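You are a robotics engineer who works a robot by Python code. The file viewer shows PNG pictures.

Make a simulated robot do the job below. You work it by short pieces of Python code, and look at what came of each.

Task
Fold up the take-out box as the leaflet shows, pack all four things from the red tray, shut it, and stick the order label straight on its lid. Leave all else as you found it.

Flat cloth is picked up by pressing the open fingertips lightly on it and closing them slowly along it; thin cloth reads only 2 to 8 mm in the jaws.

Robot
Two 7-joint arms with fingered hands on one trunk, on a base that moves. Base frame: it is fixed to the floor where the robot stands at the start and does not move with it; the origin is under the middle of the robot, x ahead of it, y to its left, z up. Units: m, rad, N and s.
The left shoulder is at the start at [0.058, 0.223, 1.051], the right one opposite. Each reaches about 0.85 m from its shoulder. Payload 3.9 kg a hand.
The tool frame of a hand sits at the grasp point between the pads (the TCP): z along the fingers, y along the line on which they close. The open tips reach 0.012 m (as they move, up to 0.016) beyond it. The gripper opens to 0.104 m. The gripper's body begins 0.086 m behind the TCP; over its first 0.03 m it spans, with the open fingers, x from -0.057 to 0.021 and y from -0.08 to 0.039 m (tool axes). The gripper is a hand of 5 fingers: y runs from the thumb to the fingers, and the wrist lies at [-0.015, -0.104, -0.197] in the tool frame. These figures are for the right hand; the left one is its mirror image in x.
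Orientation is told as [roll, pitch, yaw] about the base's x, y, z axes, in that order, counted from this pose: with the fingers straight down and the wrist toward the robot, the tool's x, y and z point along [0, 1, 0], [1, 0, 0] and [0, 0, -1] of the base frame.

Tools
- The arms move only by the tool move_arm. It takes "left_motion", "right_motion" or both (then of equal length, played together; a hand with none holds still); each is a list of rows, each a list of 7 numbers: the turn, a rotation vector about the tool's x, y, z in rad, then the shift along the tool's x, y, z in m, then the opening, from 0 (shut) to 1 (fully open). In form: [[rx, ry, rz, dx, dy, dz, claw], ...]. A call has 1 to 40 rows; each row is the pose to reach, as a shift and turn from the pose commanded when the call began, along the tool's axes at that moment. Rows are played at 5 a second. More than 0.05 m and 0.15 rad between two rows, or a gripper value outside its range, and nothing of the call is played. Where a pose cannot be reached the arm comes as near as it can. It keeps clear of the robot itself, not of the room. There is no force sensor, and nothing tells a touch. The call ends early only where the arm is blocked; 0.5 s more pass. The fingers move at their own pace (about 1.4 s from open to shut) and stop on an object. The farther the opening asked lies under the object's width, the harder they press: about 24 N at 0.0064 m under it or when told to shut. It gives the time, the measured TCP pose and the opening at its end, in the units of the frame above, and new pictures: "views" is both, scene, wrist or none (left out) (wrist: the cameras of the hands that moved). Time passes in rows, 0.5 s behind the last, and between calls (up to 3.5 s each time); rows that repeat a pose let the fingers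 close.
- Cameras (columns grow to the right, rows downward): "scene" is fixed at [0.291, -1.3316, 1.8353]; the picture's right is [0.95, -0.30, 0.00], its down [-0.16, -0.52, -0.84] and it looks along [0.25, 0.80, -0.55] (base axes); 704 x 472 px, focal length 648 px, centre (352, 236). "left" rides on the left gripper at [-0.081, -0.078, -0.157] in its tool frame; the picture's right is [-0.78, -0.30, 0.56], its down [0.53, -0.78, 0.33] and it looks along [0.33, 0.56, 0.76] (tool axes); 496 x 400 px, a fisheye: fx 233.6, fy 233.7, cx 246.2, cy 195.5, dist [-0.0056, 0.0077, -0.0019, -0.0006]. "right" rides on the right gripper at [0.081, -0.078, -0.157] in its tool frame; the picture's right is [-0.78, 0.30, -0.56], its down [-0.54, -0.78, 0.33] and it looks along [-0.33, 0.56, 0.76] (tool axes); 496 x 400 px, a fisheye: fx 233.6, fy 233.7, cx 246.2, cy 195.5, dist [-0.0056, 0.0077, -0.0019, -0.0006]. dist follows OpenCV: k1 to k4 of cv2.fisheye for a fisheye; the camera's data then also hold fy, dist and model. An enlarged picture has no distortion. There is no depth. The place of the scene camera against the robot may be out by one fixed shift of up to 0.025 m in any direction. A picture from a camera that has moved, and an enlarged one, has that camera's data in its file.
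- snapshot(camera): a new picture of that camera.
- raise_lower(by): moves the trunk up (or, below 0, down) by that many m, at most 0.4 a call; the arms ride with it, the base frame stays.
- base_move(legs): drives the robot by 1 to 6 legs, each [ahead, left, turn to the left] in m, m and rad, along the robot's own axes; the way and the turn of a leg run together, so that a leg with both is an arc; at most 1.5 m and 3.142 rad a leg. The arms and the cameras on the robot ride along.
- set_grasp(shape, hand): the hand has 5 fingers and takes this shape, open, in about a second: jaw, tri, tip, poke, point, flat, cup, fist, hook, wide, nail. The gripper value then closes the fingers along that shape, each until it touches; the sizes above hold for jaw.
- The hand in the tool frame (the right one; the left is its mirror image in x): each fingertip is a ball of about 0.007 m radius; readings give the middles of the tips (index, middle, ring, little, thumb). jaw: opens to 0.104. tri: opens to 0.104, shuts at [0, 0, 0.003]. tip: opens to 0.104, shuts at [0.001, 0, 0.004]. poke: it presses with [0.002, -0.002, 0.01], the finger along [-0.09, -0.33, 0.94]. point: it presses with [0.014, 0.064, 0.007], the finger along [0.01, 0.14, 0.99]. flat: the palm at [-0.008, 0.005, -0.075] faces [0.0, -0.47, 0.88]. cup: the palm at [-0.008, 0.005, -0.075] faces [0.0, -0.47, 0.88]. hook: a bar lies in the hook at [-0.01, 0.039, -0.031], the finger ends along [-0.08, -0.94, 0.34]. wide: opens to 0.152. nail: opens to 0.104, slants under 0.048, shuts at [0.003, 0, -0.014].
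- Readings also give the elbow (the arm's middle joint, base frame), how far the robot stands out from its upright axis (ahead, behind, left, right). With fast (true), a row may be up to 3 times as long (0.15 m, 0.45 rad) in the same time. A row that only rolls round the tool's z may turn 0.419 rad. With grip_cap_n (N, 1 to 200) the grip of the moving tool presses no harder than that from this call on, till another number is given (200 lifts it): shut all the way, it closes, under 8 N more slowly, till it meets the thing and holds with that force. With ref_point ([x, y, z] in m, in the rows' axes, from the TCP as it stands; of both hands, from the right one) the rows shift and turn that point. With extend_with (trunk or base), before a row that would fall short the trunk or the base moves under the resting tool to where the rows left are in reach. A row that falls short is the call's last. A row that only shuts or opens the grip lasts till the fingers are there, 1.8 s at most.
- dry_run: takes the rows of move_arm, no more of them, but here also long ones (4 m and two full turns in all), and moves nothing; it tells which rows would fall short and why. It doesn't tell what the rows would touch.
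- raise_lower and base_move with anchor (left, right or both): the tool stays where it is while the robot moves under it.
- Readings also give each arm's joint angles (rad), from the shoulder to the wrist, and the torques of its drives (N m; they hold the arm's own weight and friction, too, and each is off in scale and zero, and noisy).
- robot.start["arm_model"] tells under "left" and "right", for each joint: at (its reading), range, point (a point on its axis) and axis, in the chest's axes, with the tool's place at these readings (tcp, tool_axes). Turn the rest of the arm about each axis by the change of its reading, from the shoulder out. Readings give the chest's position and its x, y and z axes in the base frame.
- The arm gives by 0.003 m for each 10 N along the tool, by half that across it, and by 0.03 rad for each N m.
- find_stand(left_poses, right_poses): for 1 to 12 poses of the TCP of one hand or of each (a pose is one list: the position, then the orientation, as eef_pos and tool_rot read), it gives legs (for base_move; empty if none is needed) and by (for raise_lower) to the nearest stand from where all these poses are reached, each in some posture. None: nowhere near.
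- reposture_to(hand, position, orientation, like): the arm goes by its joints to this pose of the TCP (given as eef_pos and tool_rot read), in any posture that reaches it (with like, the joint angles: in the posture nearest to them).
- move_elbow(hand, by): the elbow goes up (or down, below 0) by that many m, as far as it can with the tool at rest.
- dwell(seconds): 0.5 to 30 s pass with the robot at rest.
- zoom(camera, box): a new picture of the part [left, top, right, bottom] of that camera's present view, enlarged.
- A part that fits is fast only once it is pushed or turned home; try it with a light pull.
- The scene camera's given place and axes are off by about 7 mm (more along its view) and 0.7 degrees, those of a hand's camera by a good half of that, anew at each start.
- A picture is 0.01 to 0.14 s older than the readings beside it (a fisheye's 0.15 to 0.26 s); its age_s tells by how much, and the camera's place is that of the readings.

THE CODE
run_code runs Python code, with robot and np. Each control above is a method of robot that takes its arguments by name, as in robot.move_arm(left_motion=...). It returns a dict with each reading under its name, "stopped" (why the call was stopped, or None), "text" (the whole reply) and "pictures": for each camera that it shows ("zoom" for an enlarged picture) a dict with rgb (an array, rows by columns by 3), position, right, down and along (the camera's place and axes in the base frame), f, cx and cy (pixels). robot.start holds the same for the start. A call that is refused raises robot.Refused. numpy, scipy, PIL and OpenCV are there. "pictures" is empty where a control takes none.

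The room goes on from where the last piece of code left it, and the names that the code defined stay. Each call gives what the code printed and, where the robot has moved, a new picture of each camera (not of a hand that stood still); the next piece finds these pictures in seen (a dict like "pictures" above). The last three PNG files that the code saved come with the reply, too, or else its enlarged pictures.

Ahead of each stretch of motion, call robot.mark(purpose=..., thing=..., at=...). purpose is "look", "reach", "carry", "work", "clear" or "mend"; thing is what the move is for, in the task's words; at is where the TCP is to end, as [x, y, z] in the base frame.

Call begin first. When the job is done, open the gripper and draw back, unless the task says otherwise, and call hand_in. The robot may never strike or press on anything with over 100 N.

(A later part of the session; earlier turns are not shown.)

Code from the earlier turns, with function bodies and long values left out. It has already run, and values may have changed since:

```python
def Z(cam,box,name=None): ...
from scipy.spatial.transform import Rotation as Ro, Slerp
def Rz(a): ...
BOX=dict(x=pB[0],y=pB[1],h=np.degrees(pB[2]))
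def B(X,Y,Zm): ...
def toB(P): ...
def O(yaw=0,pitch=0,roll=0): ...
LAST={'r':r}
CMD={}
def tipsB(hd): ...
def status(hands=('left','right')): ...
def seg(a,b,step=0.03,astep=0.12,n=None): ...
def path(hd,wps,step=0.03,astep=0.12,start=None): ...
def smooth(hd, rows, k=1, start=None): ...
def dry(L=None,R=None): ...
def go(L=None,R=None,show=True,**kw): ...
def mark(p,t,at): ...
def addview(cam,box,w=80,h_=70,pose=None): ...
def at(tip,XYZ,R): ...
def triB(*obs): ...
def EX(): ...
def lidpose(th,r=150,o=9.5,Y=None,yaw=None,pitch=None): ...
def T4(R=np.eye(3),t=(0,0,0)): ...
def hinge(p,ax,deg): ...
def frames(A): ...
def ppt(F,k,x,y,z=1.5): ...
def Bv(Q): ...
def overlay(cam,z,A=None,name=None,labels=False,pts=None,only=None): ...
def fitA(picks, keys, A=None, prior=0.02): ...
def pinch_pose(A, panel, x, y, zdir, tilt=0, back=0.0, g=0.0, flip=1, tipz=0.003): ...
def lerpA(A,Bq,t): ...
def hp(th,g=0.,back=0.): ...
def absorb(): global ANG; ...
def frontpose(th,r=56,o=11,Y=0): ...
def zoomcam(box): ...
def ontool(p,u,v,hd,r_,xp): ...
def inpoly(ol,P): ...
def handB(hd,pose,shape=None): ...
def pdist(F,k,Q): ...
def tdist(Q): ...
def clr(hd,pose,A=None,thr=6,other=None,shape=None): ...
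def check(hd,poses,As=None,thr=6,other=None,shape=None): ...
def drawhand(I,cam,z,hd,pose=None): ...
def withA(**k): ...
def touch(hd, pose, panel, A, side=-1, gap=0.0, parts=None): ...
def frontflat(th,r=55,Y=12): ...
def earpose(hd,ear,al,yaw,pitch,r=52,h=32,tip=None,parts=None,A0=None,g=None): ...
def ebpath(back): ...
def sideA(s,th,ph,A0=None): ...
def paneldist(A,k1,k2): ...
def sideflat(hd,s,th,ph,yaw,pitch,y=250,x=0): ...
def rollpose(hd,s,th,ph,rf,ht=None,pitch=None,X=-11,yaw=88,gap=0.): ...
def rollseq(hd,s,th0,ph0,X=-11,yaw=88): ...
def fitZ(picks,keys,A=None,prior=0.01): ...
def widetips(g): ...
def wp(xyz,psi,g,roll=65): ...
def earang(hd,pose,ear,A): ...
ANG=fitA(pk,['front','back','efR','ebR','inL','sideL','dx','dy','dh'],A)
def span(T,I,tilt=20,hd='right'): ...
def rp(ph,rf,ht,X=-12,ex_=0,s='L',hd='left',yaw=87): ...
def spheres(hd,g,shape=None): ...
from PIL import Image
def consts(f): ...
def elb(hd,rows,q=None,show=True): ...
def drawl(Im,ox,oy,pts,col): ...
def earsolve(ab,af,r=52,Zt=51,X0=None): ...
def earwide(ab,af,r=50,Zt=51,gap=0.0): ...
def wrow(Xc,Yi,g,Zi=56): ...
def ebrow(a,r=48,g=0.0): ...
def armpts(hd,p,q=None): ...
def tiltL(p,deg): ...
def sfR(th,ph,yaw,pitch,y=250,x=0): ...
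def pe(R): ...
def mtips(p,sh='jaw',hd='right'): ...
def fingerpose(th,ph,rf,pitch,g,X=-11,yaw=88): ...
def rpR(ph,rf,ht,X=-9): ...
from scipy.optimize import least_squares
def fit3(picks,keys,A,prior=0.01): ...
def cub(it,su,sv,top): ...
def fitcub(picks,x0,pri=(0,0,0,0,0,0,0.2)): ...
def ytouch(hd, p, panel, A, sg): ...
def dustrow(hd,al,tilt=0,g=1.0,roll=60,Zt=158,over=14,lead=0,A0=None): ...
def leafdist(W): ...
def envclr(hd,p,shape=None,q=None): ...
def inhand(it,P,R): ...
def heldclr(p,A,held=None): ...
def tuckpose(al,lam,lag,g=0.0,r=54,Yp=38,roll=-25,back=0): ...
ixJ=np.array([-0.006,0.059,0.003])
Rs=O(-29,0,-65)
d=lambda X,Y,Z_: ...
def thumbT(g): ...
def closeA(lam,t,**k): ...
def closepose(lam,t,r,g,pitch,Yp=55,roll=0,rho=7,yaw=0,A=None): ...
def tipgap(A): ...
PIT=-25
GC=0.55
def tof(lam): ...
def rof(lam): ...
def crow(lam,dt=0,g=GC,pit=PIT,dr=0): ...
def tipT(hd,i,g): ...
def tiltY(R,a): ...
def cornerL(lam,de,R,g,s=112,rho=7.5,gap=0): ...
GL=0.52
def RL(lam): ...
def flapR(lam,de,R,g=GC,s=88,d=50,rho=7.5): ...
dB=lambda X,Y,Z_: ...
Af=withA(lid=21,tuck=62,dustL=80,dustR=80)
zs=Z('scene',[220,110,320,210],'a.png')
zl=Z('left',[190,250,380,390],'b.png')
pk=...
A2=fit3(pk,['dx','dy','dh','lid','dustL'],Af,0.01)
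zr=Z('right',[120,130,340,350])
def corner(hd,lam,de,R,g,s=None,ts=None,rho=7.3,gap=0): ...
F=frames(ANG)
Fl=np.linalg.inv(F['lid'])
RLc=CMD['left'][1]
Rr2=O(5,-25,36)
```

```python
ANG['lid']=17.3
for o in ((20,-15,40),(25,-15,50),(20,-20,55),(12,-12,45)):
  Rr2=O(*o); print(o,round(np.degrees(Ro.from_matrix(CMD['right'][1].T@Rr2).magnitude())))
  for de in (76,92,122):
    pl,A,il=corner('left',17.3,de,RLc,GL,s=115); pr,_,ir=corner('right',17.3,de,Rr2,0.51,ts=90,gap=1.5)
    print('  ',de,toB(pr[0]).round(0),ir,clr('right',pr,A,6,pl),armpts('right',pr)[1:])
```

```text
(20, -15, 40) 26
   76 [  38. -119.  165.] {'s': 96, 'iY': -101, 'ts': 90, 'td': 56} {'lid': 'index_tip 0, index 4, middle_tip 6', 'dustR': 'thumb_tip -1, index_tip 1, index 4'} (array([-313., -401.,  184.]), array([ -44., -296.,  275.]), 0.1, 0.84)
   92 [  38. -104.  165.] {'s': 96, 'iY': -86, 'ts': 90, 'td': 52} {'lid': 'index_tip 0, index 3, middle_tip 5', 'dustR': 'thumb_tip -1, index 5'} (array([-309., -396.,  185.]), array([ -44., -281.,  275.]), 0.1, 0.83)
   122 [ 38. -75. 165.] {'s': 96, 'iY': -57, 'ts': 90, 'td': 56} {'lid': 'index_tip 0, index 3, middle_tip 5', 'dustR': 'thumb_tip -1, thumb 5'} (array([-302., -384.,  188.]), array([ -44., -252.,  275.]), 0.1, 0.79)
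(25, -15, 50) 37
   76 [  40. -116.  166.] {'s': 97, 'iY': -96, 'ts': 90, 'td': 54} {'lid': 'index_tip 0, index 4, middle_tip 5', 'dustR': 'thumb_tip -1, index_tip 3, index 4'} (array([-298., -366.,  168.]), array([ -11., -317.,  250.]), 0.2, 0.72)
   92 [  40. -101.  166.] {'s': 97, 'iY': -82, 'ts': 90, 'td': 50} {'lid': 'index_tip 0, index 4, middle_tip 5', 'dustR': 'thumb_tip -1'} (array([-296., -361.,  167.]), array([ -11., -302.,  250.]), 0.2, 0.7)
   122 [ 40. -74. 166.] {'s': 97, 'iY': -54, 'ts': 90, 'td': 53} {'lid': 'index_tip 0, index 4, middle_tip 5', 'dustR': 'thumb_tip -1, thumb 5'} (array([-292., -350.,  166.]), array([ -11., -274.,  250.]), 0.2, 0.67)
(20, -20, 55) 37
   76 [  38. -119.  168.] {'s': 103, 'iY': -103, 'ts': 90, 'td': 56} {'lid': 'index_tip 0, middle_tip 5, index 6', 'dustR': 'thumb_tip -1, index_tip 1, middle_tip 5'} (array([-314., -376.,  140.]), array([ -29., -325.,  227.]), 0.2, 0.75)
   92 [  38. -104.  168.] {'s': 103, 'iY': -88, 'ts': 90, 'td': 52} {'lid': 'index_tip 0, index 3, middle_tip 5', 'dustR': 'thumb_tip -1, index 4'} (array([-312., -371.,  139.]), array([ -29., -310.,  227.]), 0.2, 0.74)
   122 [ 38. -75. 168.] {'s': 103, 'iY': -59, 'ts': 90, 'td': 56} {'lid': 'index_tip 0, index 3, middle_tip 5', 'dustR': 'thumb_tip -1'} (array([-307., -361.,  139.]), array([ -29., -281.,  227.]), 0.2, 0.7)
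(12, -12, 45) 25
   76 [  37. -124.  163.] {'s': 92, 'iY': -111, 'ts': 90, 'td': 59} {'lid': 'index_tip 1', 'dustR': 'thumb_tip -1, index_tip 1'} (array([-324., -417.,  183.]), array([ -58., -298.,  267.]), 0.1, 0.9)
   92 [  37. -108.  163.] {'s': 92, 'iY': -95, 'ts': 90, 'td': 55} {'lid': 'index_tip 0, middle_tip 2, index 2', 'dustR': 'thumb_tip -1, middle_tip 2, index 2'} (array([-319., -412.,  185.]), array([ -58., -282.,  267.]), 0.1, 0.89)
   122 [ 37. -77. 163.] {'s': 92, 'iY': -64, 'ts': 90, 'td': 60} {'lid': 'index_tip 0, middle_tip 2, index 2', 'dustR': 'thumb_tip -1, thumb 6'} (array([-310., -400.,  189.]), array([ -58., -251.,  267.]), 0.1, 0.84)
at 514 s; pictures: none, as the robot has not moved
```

```python
Rr2=O(22,-15,43); GR=0.5
def both(de,gapR=1.0,lam=17.3):
    pl,A,_=corner('left',lam,de,RLc,GL,s=115); pr,_,_=corner('right',lam,de,Rr2,GR,ts=90,gap=gapR)
    return (pl[0]+dB(0,1.5,-1),pl[1],pl[2]),(pr[0]+dB(2,2.5,0),pr[1],pr[2]),A
print(toB(both(76)[0][0]),toB(CMD['left'][0]))
Rr0=seg(CMD['right'],both(72,4)[1],astep=0.11)
Lr=[CMD['left']]*len(Rr0); Rr_=list(Rr0); As=[ANG]*len(Rr0)
for de,gp in ((79,3),(86,2),(93,1),(100,1),(107,1),(113,1),(119,1),(124,1),(124,1)):
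    l,r_,A=both(de,gp); Lr.append(l); Rr_.append(r_); As.append(A)
check('right',Rr0,As,6)
t=dry(L=Lr,R=Rr_)
if t.startswith('every'):
    mark('work','dust flaps',Rr_[-1][0]); go(L=Lr,R=Rr_)
    A=As[-1]
    zr=Z('right',[60,130,300,370]); overlay('right',zr,A,'a.png',only=['lid','tuck','dustR','dustL','front'])
    zs=Z('scene',[215,100,335,220]); overlay('scene',zs,A,'b.png',only=['lid','tuck','dustL','dustR','front'])
    zl=Z('left',[190,160,400,390]); overlay('left',zl,A,'c.png',only=['lid','tuck','dustL','dustR','front'])
```

```text
[ 38.60500414 112.37330202 176.84009759] [ 38.8775535  111.95717347 176.20704354]
0 [  44. -127.  167.] {'dustR': 'thumb_tip 5'}
1 [  44. -125.  167.] {'dustR': 'thumb_tip 5'}
2 [  44. -123.  167.] {'dustR': 'thumb_tip 4'}
3 [  44. -120.  167.] {'dustR': 'thumb_tip 4'}
4 [  44. -118.  166.] {'lid': 'index_tip 5', 'dustR': 'thumb_tip 4'}
every row is in reach
left fingertips at the last pose, as now bent (base frame): [[0.619, 0.622, 0.985], [0.624, 0.633, 0.972], [0.628, 0.646, 0.963], [0.631, 0.667, 0.96], [0.557, 0.624, 0.953]]
right fingertips at the last pose, as now bent (base frame): [[0.687, 0.548, 0.966], [0.7, 0.545, 0.955], [0.713, 0.54, 0.946], [0.731, 0.532, 0.946], [0.656, 0.486, 0.944]]
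t 516.9 stopped None
left tcp [ 38.5  70.6 179.7] err [-0.1 -0.9  2.8] rot err [ 0.1 -0.2 -0.3] w 0.0541 q [ 1.48  0.88 -1.19  1.28 -0.63  0.85  2.76]
   index [ 58.9  47.4 195.7] middle [ 69.9  53.6 183.2] thumb [ 11.3  86.2 163.5] tq [12.12, -0.52, 4.93, 2.06, 1.45, -0.54, 0.05]
right tcp [ 40.  -72.  165.7] err [-0.9 -2.1  0.1] rot err [-0.2 -0.1 -0.1] w 0.0518 q [ 1.57  0.42 -1.22  1.16  1.96 -0.78  0.09]
   index [ 66.6 -53.6 174.5] middle [ 74.  -64.3 164.3] thumb [  8.  -82.8 153.5] tq [18.38, 0.19, 7.6, 1.72, 0.57, 0.97, 0.04]
at 517 s; pictures: scene, right, left, a.png, b.png, c.png
```

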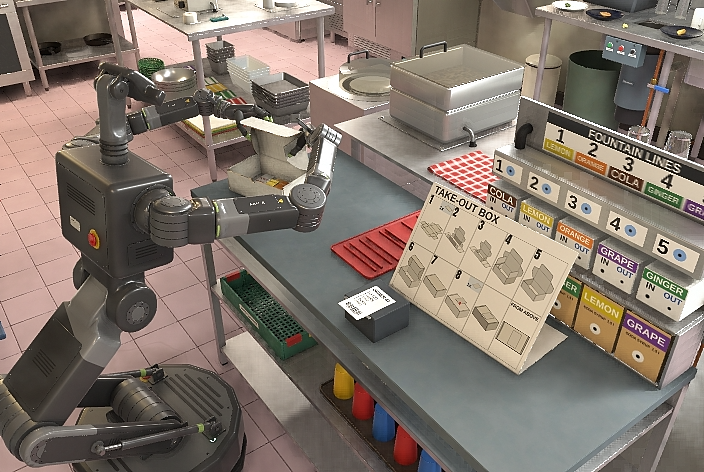

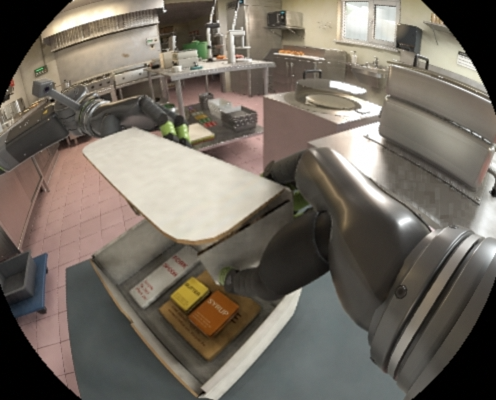

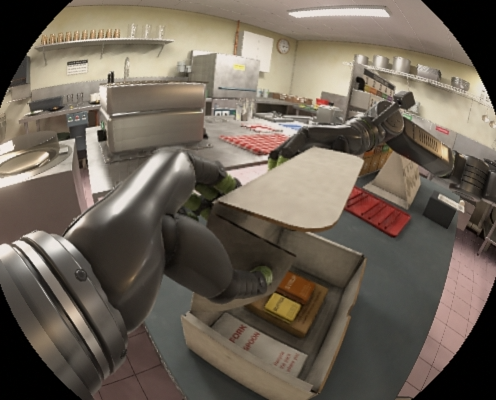

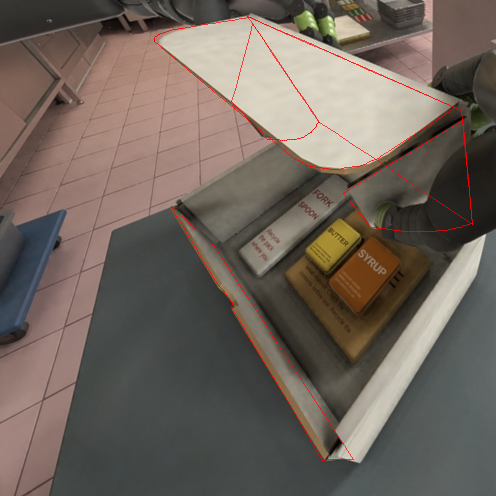

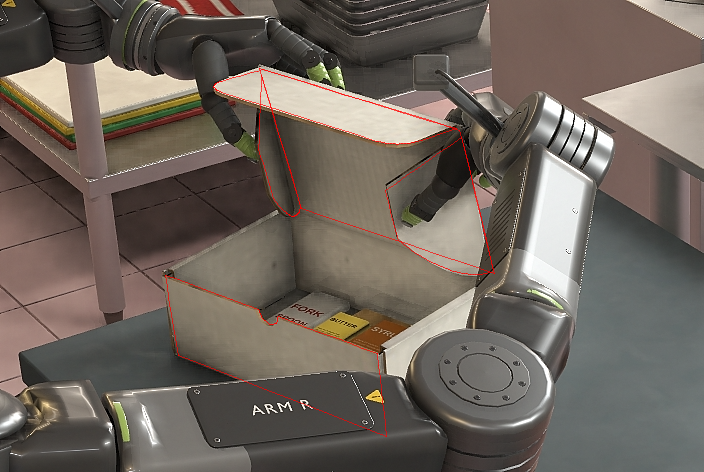

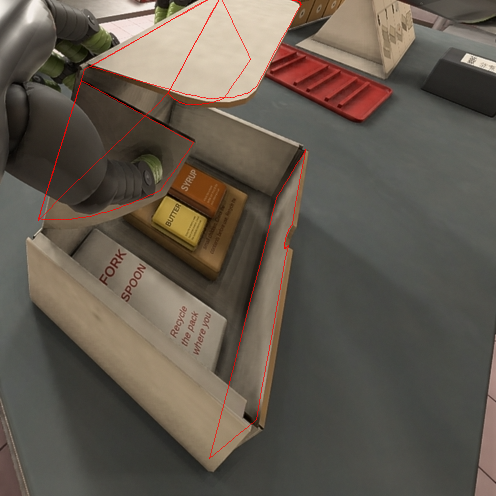

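```python
Lr=[];Rr_=[]
for de,gp in ((116,1),(106,1),(95,2),(85,3),(76,4)):
    l,r_,A=both(de,gp); Lr.append(l); Rr_.append(r_)
t=dry(L=Lr,R=Rr_)
if t.startswith('every'):
    mark('clear','dust flaps',Rr_[-1][0]); go(L=Lr,R=Rr_)
    A=withA(dustL=90,dustR=90)
    zr=Z('right',[60,130,300,370]); overlay('right',zr,A,'a.png',only=['lid','tuck','dustR','dustL','front'])
    zs=Z('scene',[215,100,335,220]); overlay('scene',zs,A,'b.png',only=['lid','tuck','dustL','dustR','front'])
    zl=Z('left',[190,160,400,390]); overlay('left',zl,A,'c.png',only=['lid','tuck','dustL','dustR','front'])
```

```text
every row is in reach
left fingertips at the last pose, as now bent (base frame): [[0.595, 0.655, 0.985], [0.599, 0.666, 0.973], [0.604, 0.679, 0.963], [0.606, 0.699, 0.96], [0.533, 0.656, 0.954]]
right fingertips at the last pose, as now bent (base frame): [[0.715, 0.513, 0.966], [0.728, 0.509, 0.955], [0.741, 0.504, 0.946], [0.759, 0.496, 0.946], [0.687, 0.454, 0.944]]
t 518.4 stopped None
left tcp [ 39.3 110.6 178. ] err [ 0.7 -1.8  1.1] rot err [-0.  -0.1 -0.3] w 0.0534 q [ 1.46  0.93 -1.16  1.23 -0.6   0.94  2.71]
   index [ 59.6  88.  193.1] middle [ 70.7  93.6 181.4] thumb [ 13.1 125.6 162.7] tq [11.36, 1.4, 4.84, 1.46, 1.36, -0.4, -0.01]
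right tcp [  42.3 -117.   166. ] err [-1.5 -2.5 -0.3] rot err [-0.2  0.  -0. ] w 0.0515 q [ 1.54  0.47 -1.15  1.12  2.01 -0.86 -0.  ]
   index [ 68.9 -98.6 174.9] middle [  76.3 -109.2  164.6] thumb [  11.7 -127.3  155.5] tq [19.44, 0.51, 7.25, 1.09, 0.6, 0.72, -0.09]
at 518 s; pictures: scene, right, left, a.png, b.png, c.png
```

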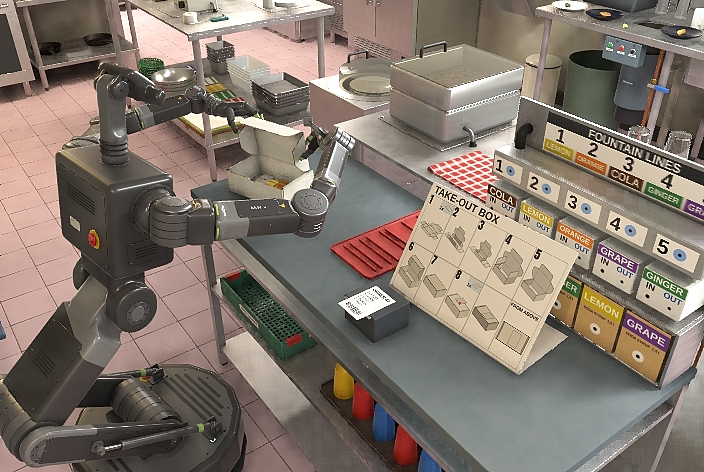

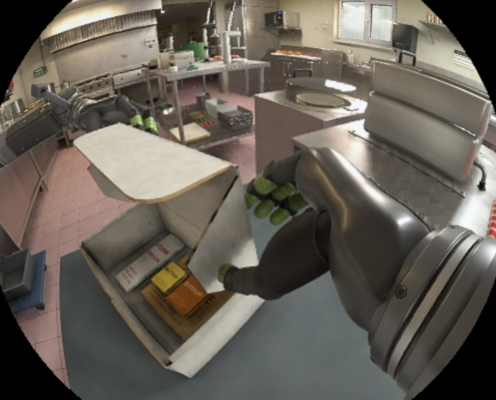

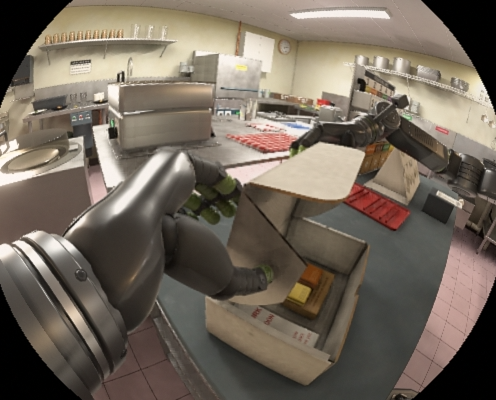

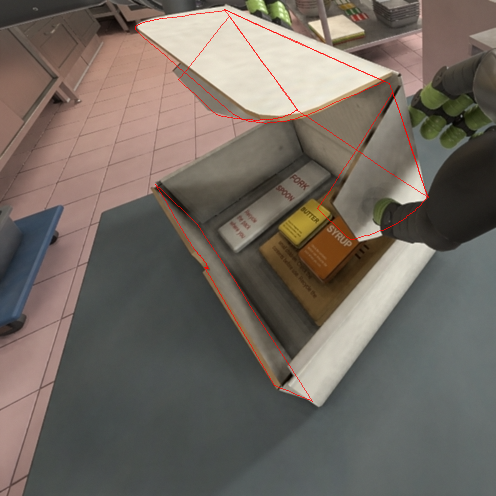

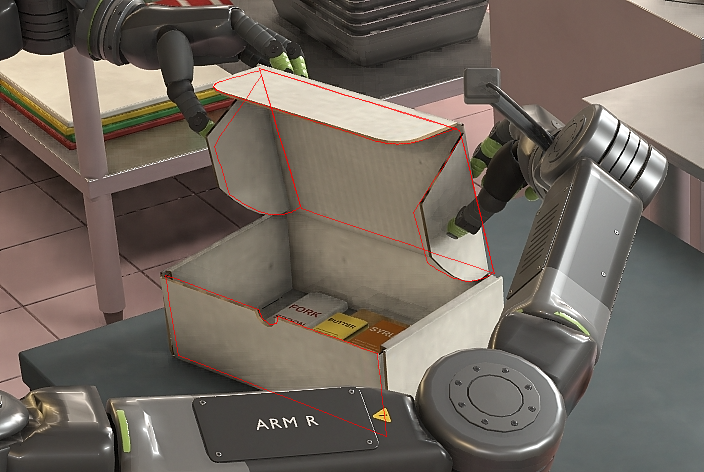

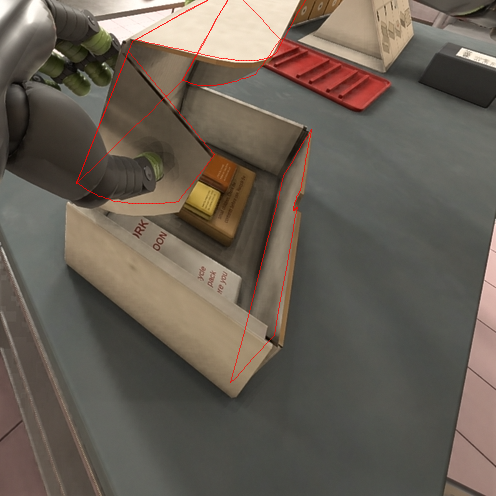

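```python
Image.fromarray(zr['rgb']).resize((992,992),Image.LANCZOS).save('a.png')
Image.fromarray(zs['rgb']).resize((1408,944),Image.LANCZOS).save('b.png')
Image.fromarray(zl['rgb']).resize((992,992),Image.LANCZOS).save('c.png')
```

```text
at 518 s; pictures: a.png, b.png, c.png
```

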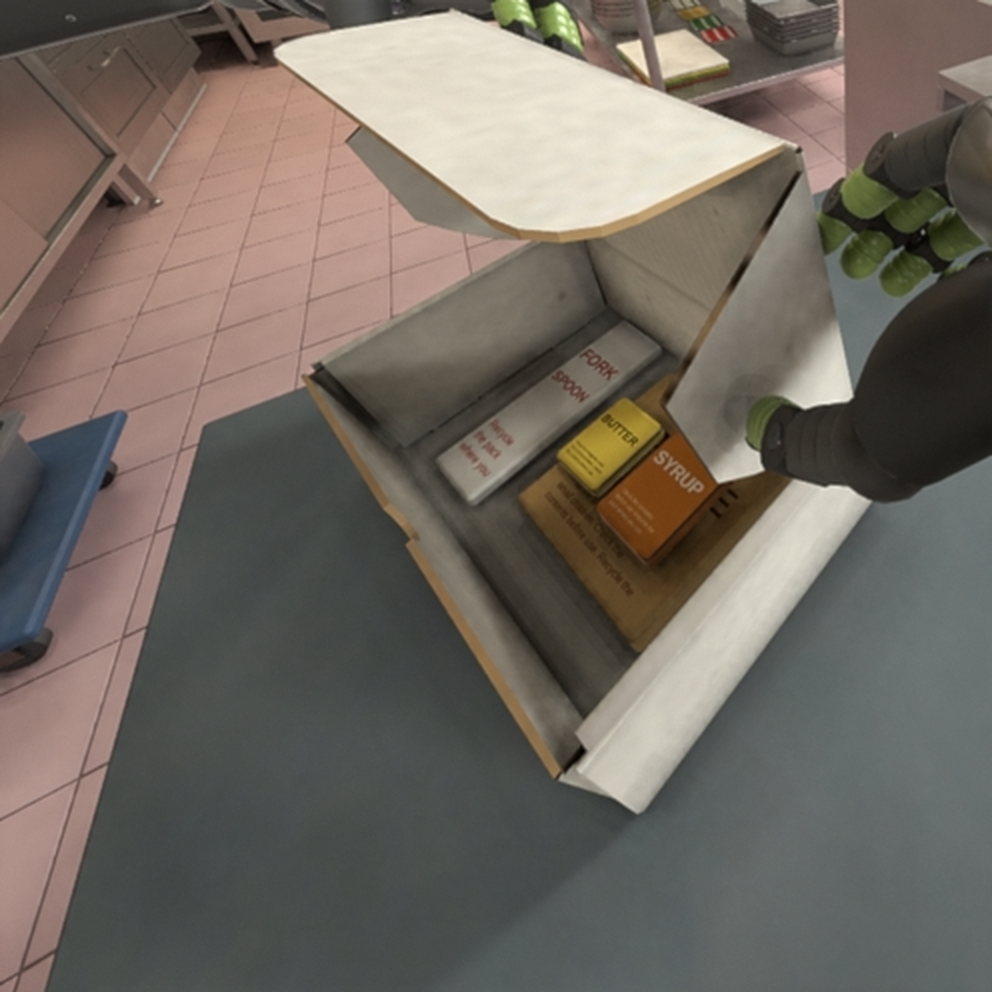

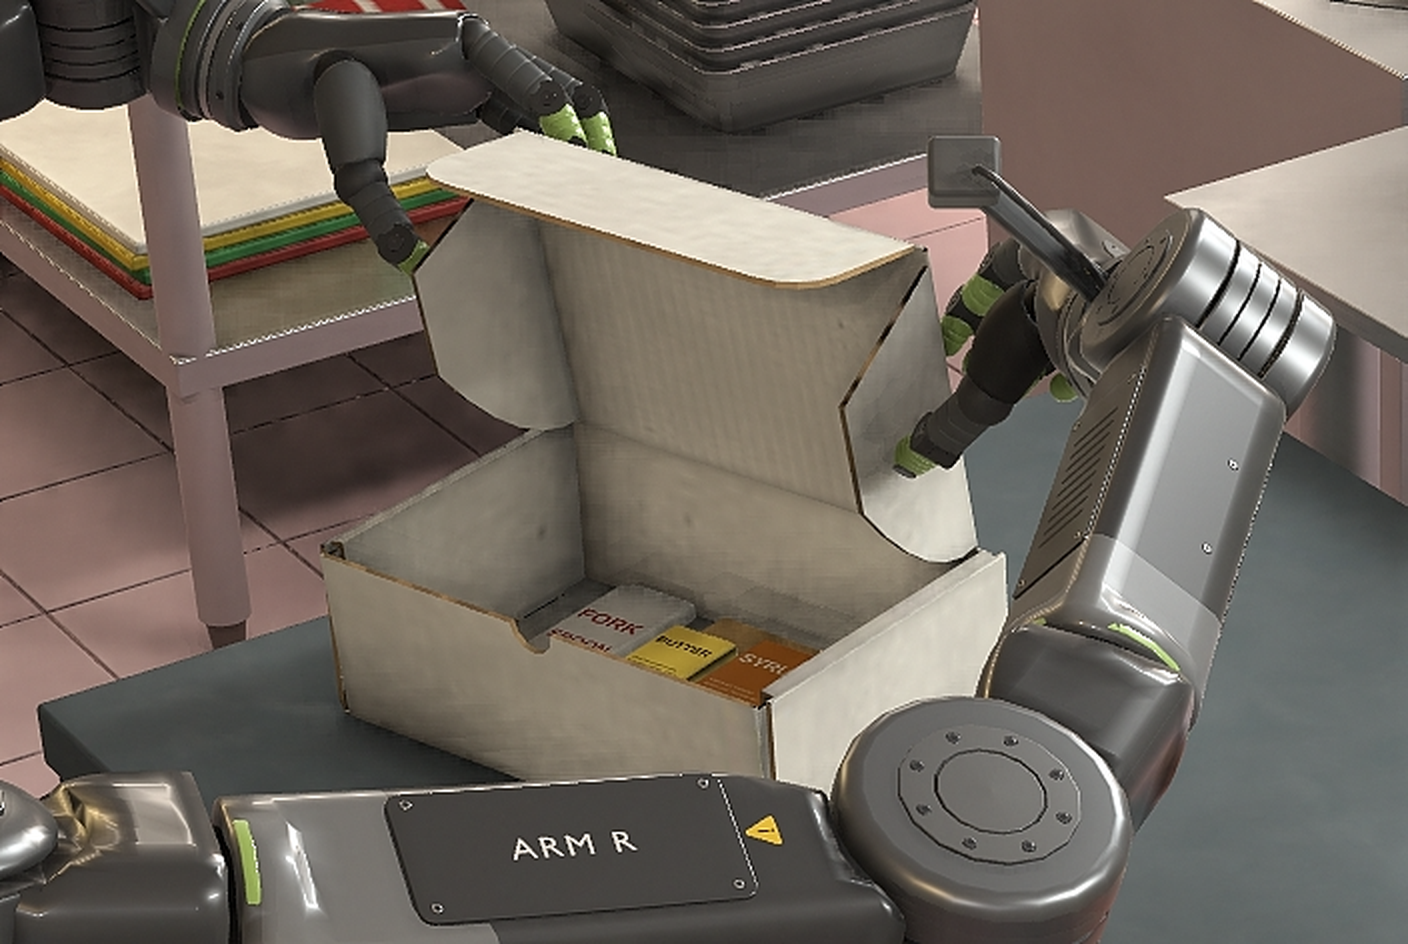

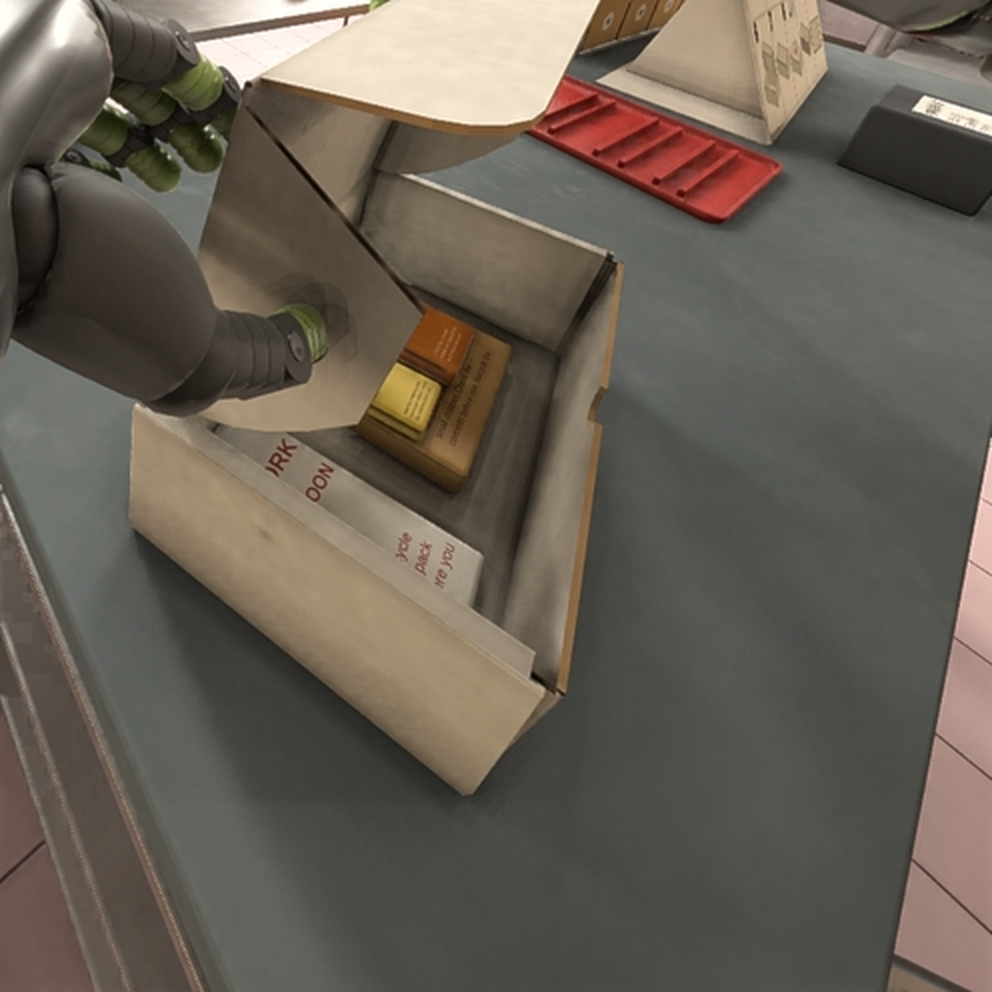

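```python
raw=[('left',zl,468,797,'sideL',-75.4,117,0),('left',zl,131,525,'sideL',75.4,117,0),('left',zl,565,693,'front',-152.3,115,0),('left',zl,624,264,'front',-152.3,-115,0),('left',zl,421,316,'dustL',266.8,176.2,0),('left',zl,358,423,'dustL',216.5,176.2,0),('left',zl,246,83,'lid',298,106.5,0),
('scene',zs,320,553,'front',-152.3,115,0),('scene',zs,759,708,'front',-152.3,-115,0),('scene',zs,926,248,'lid',298,-106.5,0),('scene',zs,414,276,'dustL',266.8,176.2,1.5),('scene',zs,439,376,'dustL',216.5,176.2,3),('scene',zs,845,406,'dustR',266.8,-176.2,0),('scene',zs,864,516,'dustR',216.5,-176.2,0),('scene',zs,782,284,'tuck',368.7,-81,0),
('right',zr,304,378,'front',-152.3,115,0),('right',zr,558,777,'front',-152.3,-115,0),('right',zr,639,813,'sideR',-75.4,-117,0),('right',zr,802,150,'lid',298,-106.5,0),('right',zr,667,407,'dustR',266.8,-176.2,0),('right',zr,720,483,'dustR',216.5,-176.2,0),('right',zr,347,142,'dustL',266.8,176.2,1.5),('right',zr,416,219,'dustL',216.5,176.2,3),('right',zr,498,221,'tuck',368.7,-81,0)]
pk=[(c,z,u/2,v/2,*r_) for c,z,u,v,*r_ in raw]
A2=fit3(pk,['dx','dy','dh','lid','tuck','dustL','dustR','front'],withA(dustL=88,dustR=88),0.01)
for cam in ('scene','right','left'): print(cam); fit3([p for p in pk if p[0]==cam],['dx','dy','dh','lid','dustL','dustR'],A2,0.01)
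```

```text
{'dx': -2.6, 'dy': 2.2, 'dh': 1.3, 'lid': 14.2, 'tuck': 76.2, 'dustL': 84.1, 'dustR': 84.5, 'front': 87.8} res [4.9 3.7 3.1 2.8 0.6 2.6 1.9 0.8 2.2 1.1 1.1 1.2 2.4 2.5 8.6 4.3 5.3 5.9
 3.4 1.1 2.3 0.8 1.3 0.6]
scene
{'dx': -2.7, 'dy': 0.7, 'dh': 1.6, 'lid': 14.1, 'dustL': 83.0, 'dustR': 87.8} res [1.8 0.5 2.  1.2 1.1 1.3 1.  7.2]
right
{'dx': -1.4, 'dy': -1.1, 'dh': 1.5, 'lid': 14.8, 'dustL': 79.0, 'dustR': 86.7} res [1.  0.9 2.5 0.7 0.3 1.8 0.3 1.7 3.7]
left
{'dx': -2.2, 'dy': 4.5, 'dh': 0.8, 'lid': 15.2, 'dustL': 87.9, 'dustR': 84.5} res [2.5 0.9 1.5 0.8 0.8 2.3 0.5]
at 518 s; pictures: none, as the robot has not moved
```

```python
ANG.update(dx=-2.3,dy=0.5,dh=1.4,lid=14.7,tuck=70,dustL=84,dustR=87); absorb()
overlay('scene',zs,ANG,'b.png',only=['lid','tuck','dustL','dustR','front'])
overlay('right',zr,ANG,'a.png',only=['lid','tuck','dustR','dustL','front'])
F=frames(ANG); Fl=np.linalg.inv(F['lid'])
for hd,k in (('left','dustL'),('right','dustR')):
    T=tipsB(hd); print(hd,(Fl@np.r_[T[0],1])[:3].round(1)-[152.7,0,0],(np.linalg.inv(F[k])@np.r_[T[4],1])[:3].round(1)-[152.7,0,0])
SL=np.array([14.7,16,20,30,40,50,58,65,70,75]);ST=np.array([70,76,82,88,92,97,100,101,100,98.])
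def rof(lam): return 49-7*np.radians(lam+tof(lam)-84.7)
def closeA(lam,t,**k): return withA(lid=lam,tuck=t,dustL=88,dustR=88,**k)
OFF=np.array([1.5,0.5,-1.5]); YP=45
def crow(lam,dt=0,g=GC,pit=PIT,dr=0):
    p,A=closepose(lam,tof(lam)+dt,rof(lam)+dr,g,pit,Yp=YP); return (p[0]+Rz(BOX['h'])@OFF/1000,p[1],p[2]),A
pc,_=crow(14.7); c1=toB(pc[0]); Rc=pc[1]; print(c1,rof(66))
b0=toB(CMD['right'][0])
R1=path('right',[(B(b0[0]+6,b0[1]-18,b0[2]+15),O(18,-17,38),0.55,0.015),(B(b0[0]+4,b0[1]-22,b0[2]+80),O(10,-22,27),0.55,0.025),(B(c1[0],-75,c1[2]+28),O(4,-25,12),0.55,0.028),(B(c1[0],20,c1[2]+24),Rc,0.55,0.028),(B(c1[0],c1[1],c1[2]+10),Rc,GC,0.015)],astep=0.11)
R1=smooth('right',R1,1)
check('right',R1,None,10); print(len(R1)); dry(R=R1)
for lam in (14.7,20,27,34):
    p,A=crow(lam); pl,_,inf=corner('left',lam,89,tiltY(RLc,-(lam-14.7)*0.7),GL,s=115,gap=1); print(lam,clr('right',p,A,15,pl),clr('left',pl,A,4),inf,armpts('left',pl)[3:])
```

```text
left [114.1  86.   -5.9] [ 93.1 151.4 -12.1]
right [  95.3 -100.8   -7. ] [  87.6 -159.6  -17.4]
[ 37.19614282  45.5        254.31721186] 38.96959278878859
0 [  46. -125.  174.] {'lid': 'index_tip 6', 'dustR': 'index_tip 6'}
13 [ 37.  46. 264.] {'tuck': 'thumb_tip 7'}
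14
every row is in reach
right fingertips at the last pose, as now bent (base frame): [[0.62, 0.628, 1.065], [0.631, 0.615, 1.065], [0.64, 0.602, 1.067], [0.647, 0.588, 1.08], [0.576, 0.585, 1.037]]
14.7 {'tuck': 'thumb_tip -3, thumb 11'} {'lid': 'index_tip -0', 'dustL': 'thumb_tip -2'} {'s': 115, 'iY': 76, 'ts': 94, 'td': 43} (0.0, 0.28)
20 {'tuck': 'thumb_tip -3, thumb 12'} {'lid': 'index_tip -0', 'dustL': 'thumb_tip -2'} {'s': 115, 'iY': 76, 'ts': 95, 'td': 44} (0.0, 0.33)
27 {'tuck': 'thumb_tip -3, thumb 12'} {'lid': 'index_tip -0', 'dustL': 'thumb_tip -2'} {'s': 115, 'iY': 76, 'ts': 97, 'td': 44} (0.0, 0.41)
34 {'tuck': 'thumb_tip -4, thumb 12'} {'lid': 'index_tip -0', 'dustL': 'thumb_tip -2'} {'s': 115, 'iY': 76, 'ts': 99, 'td': 45} (0.0, 0.51)
at 518 s; pictures: scene, b.png, a.png
```

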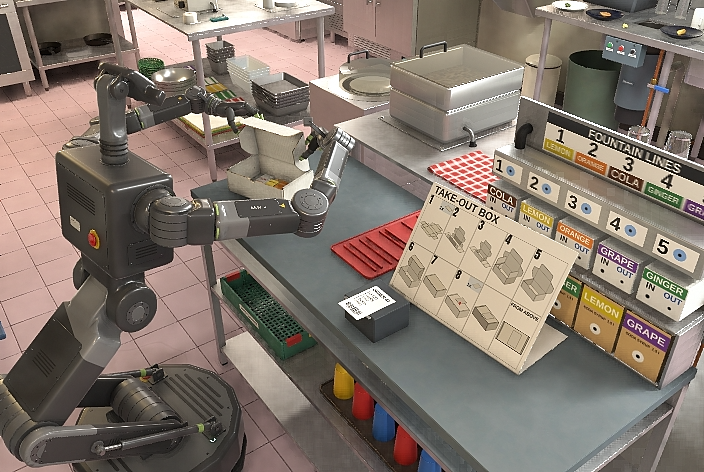

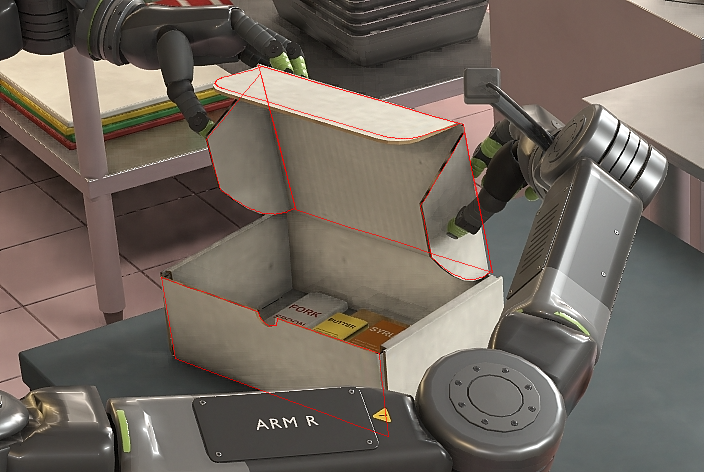

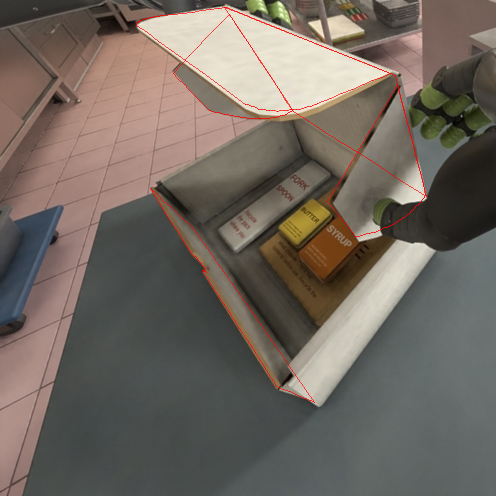

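```python
def lrow(lam,de=89.5,gap=1.2):
    pl,_,_=corner('left',lam,de,tiltY(RLc,-(lam-14.7)*0.5),GL,s=115,gap=gap); return (pl[0]+dB(-0.3,1.3,-1.3),pl[1],pl[2])
lams=[14.7,15.6,17,19,21.5,24,26.5,29,32,35]
R2=[crow(l)[0] for l in lams]
L1=[CMD['left']]*(len(R1)-3)+seg(CMD['left'],lrow(14.7,gap=-1),n=3)
L2=[lrow(l,gap=np.interp(l,[14.7,20],[-1,2])) for l in lams]
t=dry(L=L1+L2,R=R1+R2)
if t.startswith('every'):
    mark('work','box lid',R2[-1][0]); go(L=L1+L2,R=R1+R2)
    A=crow(35)[1]
    zs=Z('scene',[215,100,335,220]); overlay('scene',zs,A,'a.png',only=['lid','tuck','dustR','front'])
    zr=Z('right',[70,170,350,400]); overlay('right',zr,A,'b.png',only=['lid','tuck','dustL','dustR','front'])
    zl=Z('left',[190,160,400,390]); overlay('left',zl,A,'c.png',only=['lid','tuck','dustL','dustR','front'])
```

```text
every row is in reach
left fingertips at the last pose, as now bent (base frame): [[0.572, 0.624, 0.974], [0.579, 0.636, 0.964], [0.584, 0.65, 0.957], [0.587, 0.67, 0.957], [0.516, 0.629, 0.936]]
right fingertips at the last pose, as now bent (base frame): [[0.587, 0.602, 1.004], [0.598, 0.588, 1.004], [0.607, 0.575, 1.007], [0.614, 0.562, 1.02], [0.543, 0.559, 0.977]]
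t 523.7 stopped None
left tcp [  9.9 100.5 165.7] err [-0.   0.3  2.7] rot err [ 0.  -0.1 -0.1] w 0.0541 q [ 1.35  1.03 -1.1   1.48 -0.59  0.76  2.57]
   index [ 27.3  77.2 184.1] middle [ 39.9  82.9 174.5] thumb [-13.1 116.5 145.3] tq [10.06, 2.39, 4.95, 1.87, 1.23, -0.48, 0.07]
right tcp [ -9.1  42.3 204.4] err [-3.8 -3.2  0.4] rot err [ 0.1  0.3 -0. ] w 0.0615 q [ 2.03  0.03 -1.63  1.58  0.78 -1.35  1.51]
   index [ 25.3  48.1 216.3] middle [ 25.2  31.7 216. ] thumb [-42.5  41.3 184.7] tq [14.11, 2.08, 6.34, -2.53, -0.93, 0.18, -0.04]
at 524 s; pictures: scene, right, left, a.png, b.png, c.png
```

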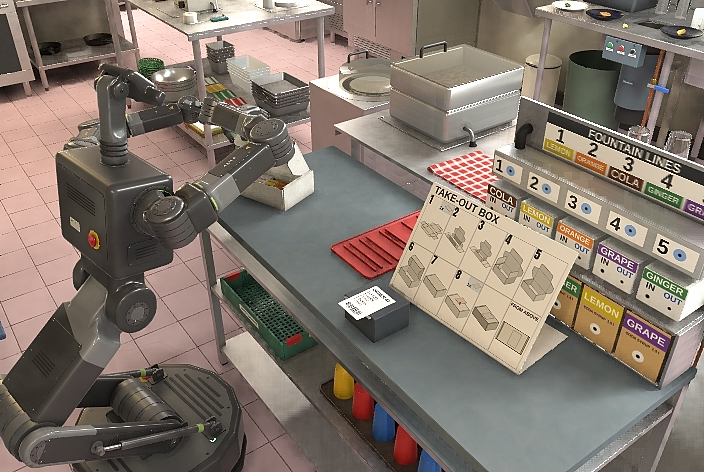

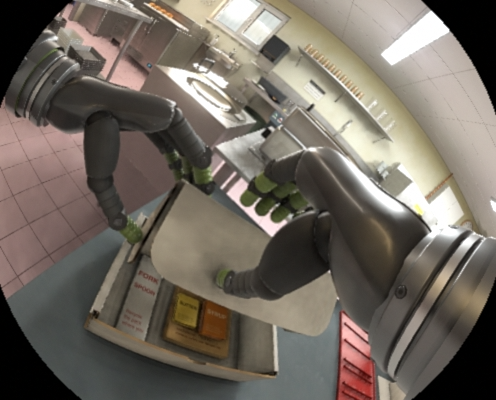

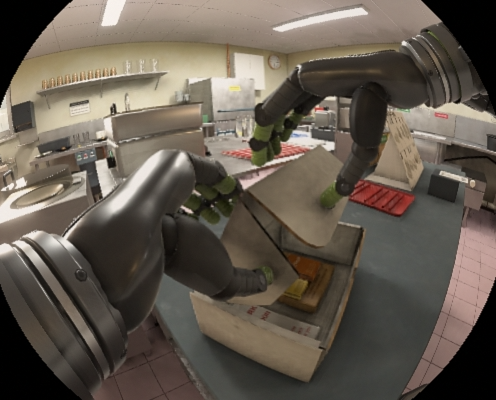

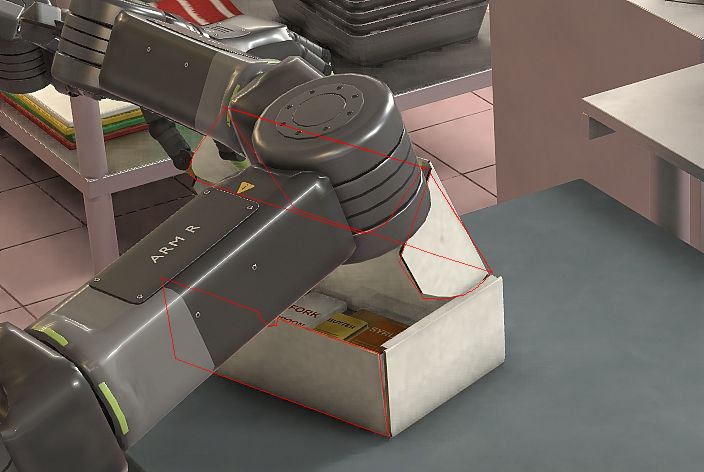

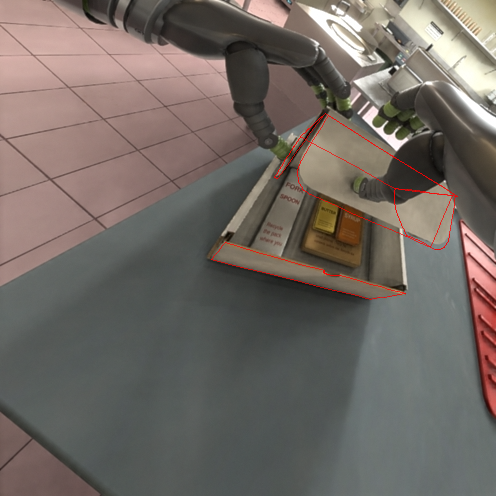

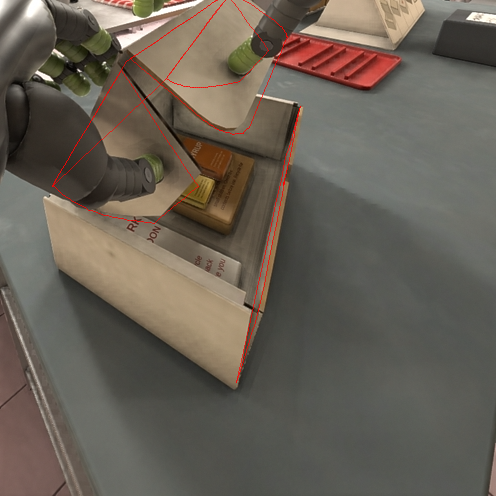

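```python
zs2=Z('scene',[275,122,335,182],'a.png'); zr2=Z('right',[130,160,260,300],'b.png'); zl2=Z('left',[230,140,370,260],'c.png')
```

```text
at 524 s; pictures: a.png, b.png, c.png
```

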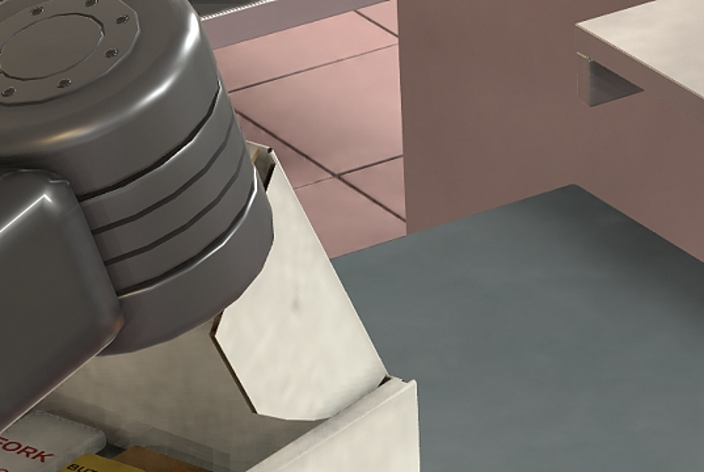

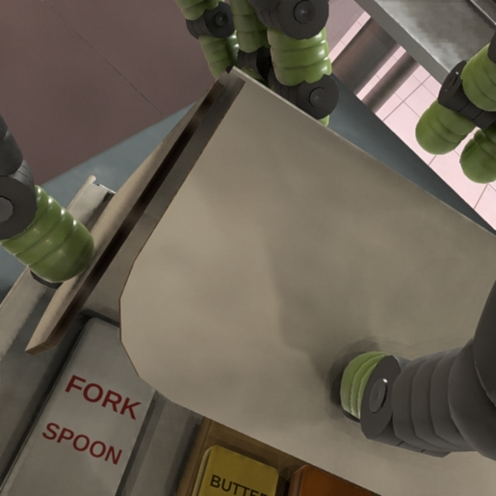

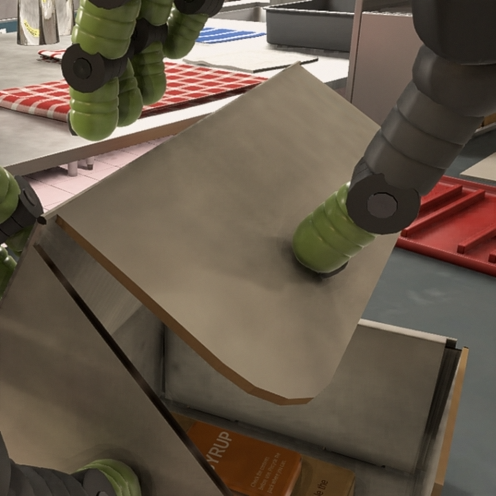

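```python
pk=[('scene',zs2,273,150,'lid',298,-106.5,0),('scene',zs2,216,336,'dustR',266.8,-176.2,0),('scene',zs2,258,413,'dustR',216.5,-176.2,0),
('right',zr2,232,67,'lid',298,106.5,0),('right',zr2,119,297,'tuck',347.5,102.6,0),('right',zr2,121,345,'tuck',358.1,99.8,0),('right',zr2,140,378,'tuck',365.9,92,0),('right',zr2,28,351,'dustL',216.5,176.2,0),
('left',zl2,255,385,'tuck',347.5,102.6,0),('left',zl2,287,399,'tuck',358.1,99.8,0),('left',zl2,311,397,'tuck',365.9,92,0),('left',zl2,40,218,'lid',298,106.5,0),('left',zl2,299,62,'lid',298,-106.5,0),('left',zl2,468,348,'front',-152.3,-115,0)]
A2=fit3(pk,['lid','tuck','dustL','dustR'],A,0.01)
for cam in ('right','left'): fit3([p for p in pk if p[0]==cam],['lid','tuck'],A2,0.01)
F=frames(A2); T=tipsB('right'); print('thumb on tuck',(np.linalg.inv(F['tuck'])@np.r_[T[4],1])[:3].round(1)-[298,0,0])
Anow=A2
RsN=O(-29-2.9,0,-65) if False else Rs
print(np.degrees(Ro.from_matrix(O(-29,0,-65)@Rs.T).as_rotvec()).round(1))
RsN=O(-30,-2,-65); Pbs=at(ixJ,(86,76,51),RsN)
P0=CMD['left'][0]
L1=path('left',[(P0+dB(14,16,4),None,0.7,0.011),(P0+dB(42,30,-45),tiltY(RsN,-16),0.95,0.025),(Pbs+dB(14,14,8),RsN,1.0,0.025)],astep=0.11)
L1=smooth('left',L1,1)+path('left',[(Pbs+dB(3,2,0),RsN,1.0,0.009),(Pbs,RsN,1.0,0.003)],start=L1[-1])
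check('left',L1,[Anow]*len(L1),6); print(len(L1),armpts('left',L1[-1])); dry(L=L1)
```

```text
{'lid': 33.8, 'tuck': 90.9, 'dustL': 89.7, 'dustR': 89.4} res [1.8 4.  2.3 4.  6.8 4.3 1.3 0.3 6.6 2.8 1.2 2.8 3.8 1.5]
{'lid': 34.1, 'tuck': 89.6} res [4.6 6.  3.5 1.9 0.8]
{'lid': 34.2, 'tuck': 89.9} res [5.4 1.5 2.5 3.6 4.1 1.5]
thumb on tuck [51.7 41.3 -6. ]
[ 0.  -0.   3.6]
10 [ 44. 116.  47.] {'back': 'index_tip 5'}
11 [ 41. 112.  45.] {'back': 'index_tip 2, index 3', 'ebL': 'index 6'}
12 [ 39. 111.  45.] {'back': 'index_tip 0, index 2, middle_tip 5', 'ebL': 'index 4'}
13 [ 38. 110.  45.] {'back': 'index_tip -1, index 0, middle_tip 3', 'ebL': 'index 3'}
14 (array([ 1.30350793,  0.81387805, -1.24560158,  0.99914719, -0.53119667,
        1.03132744,  2.84450176]), array([-250.,  404.,  164.]), array([ 38., 324., 111.]), 0.1, 0.16)
every row is in reach
left fingertips at the last pose, as now bent (base frame): [[0.595, 0.655, 0.842], [0.594, 0.662, 0.827], [0.594, 0.672, 0.814], [0.594, 0.691, 0.805], [0.526, 0.648, 0.834]]
at 524 s; pictures: scene
```

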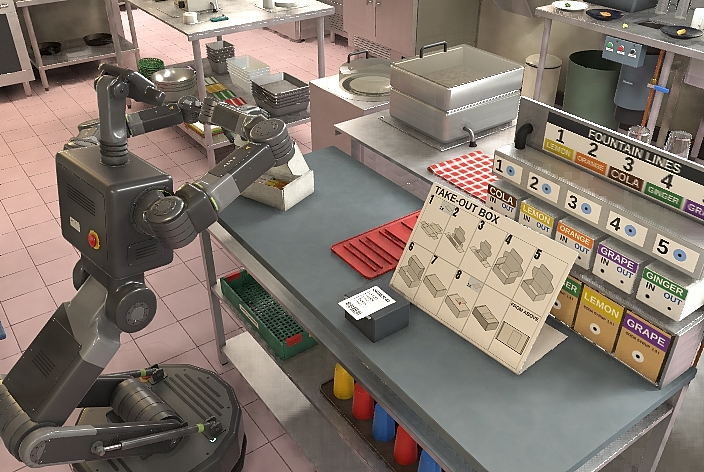

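```python
TT=np.array(LAST['r']['right_fingertips']); print(TT.round(4))
def grasprow(lam,t,r,gap=0,pmax=-8,TT=TT,g=GC,off=(2.5,2,-0.5)):
    A=closeA(lam,t); F=frames(A); c=ppt(F,'tuck',298+r,42,-6.5); Fl=np.linalg.inv(F['lid'])
    def gp(pit):
        R=O(0,pit,0); P=at(TT[4],c,R); q=[(Fl@np.r_[toB(P+R@TT[i]),1]) for i in (0,1)]
        return min(-x[2] for x in q)-7,q[0][0]-298
    ps=np.arange(-45,pmax+0.01,0.25); gs=np.array([gp(p)[0] for p in ps]); pit=ps[np.abs(gs-gap).argmin()]
    R=O(0,pit,0); return (at(TT[4],c,R)+dB(*off),R,g),A,(pit,np.round(gp(pit),1))
for lam,t,r in ((34,90,51.7),(38,92,51),(42,94,50),(46,96,49),(50,98,48),(54,99.5,47),(58,100.5,46),(62,101,45),(66,101,44),(70,100,43),(72,99,42.5)):
    p,A,inf=grasprow(lam,t,r,pmax=-10); print(lam,toB(p[0]).round(0),inf,armpts('right',p)[3:],clr('right',p,A,6,L1[-1]))
```

```text
[[ 0.0059  0.0363  0.0036]
 [-0.0105  0.0361  0.0038]
 [-0.0273  0.0359  0.001 ]
 [-0.0426  0.0382 -0.0111]
 [-0.0011 -0.0385  0.0038]]
34 [ -4.  45. 195.] (np.float64(-10.0), array([  9.7, -18.1])) (0.0, 0.37) {'tuck': 'thumb_tip -3'}
38 [ -9.  45. 185.] (np.float64(-10.0), array([  8.1, -24.7])) (0.0, 0.38) {'tuck': 'thumb_tip -4'}
42 [-14.  45. 175.] (np.float64(-10.0), array([  6.6, -31.1])) (0.0, 0.39) {'tuck': 'thumb_tip -4'}
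46 [-18.  45. 165.] (np.float64(-10.0), array([  4.8, -37.2])) (0.0, 0.39) {'lid': 'middle_tip 4, index_tip 5', 'tuck': 'thumb_tip -4'}
50 [-21.  45. 155.] (np.float64(-10.0), array([  2.8, -43.1])) (0.0, 0.4) {'lid': 'middle_tip 2, index_tip 2, ring_tip 5', 'tuck': 'thumb_tip -5, thumb 5'}
54 [-24.  45. 145.] (np.float64(-10.0), array([  0.5, -48.3])) (0.0, 0.4) {'lid': 'middle_tip -0, index_tip 0, ring_tip 3', 'tuck': 'thumb_tip -5, thumb 4'}
58 [-27.  45. 137.] (np.float64(-12.25), array([ -0. , -50.7])) (0.0, 0.41) {'lid': 'middle_tip -1, index_tip -1, ring_tip 2', 'tuck': 'thumb_tip -5, thumb 3'}
62 [-29.  45. 130.] (np.float64(-15.25), array([  0.1, -51.9])) (0.0, 0.42) {'lid': 'middle_tip -1, index_tip -1, ring_tip 2', 'tuck': 'thumb_tip -5, thumb 2'}
66 [-32.  45. 122.] (np.float64(-18.0), array([ -0. , -52.9])) (0.0, 0.42) {'lid': 'middle_tip -1, index_tip -1, ring_tip 2', 'tuck': 'thumb_tip -5, thumb 2'}
70 [-35.  45. 114.] (np.float64(-21.0), array([  0. , -52.8])) (0.0, 0.43) {'lid': 'middle_tip -1, index_tip -1, ring_tip 2', 'tuck': 'thumb_tip -5, thumb 2'}
72 [-37.  45. 111.] (np.float64(-22.5), array([  0.1, -52.5])) (0.0, 0.43) {'lid': 'middle_tip -1, index_tip -1, ring_tip 2', 'tuck': 'thumb_tip -5, thumb 2'}
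at 524 s; pictures: none, as the robot has not moved
```

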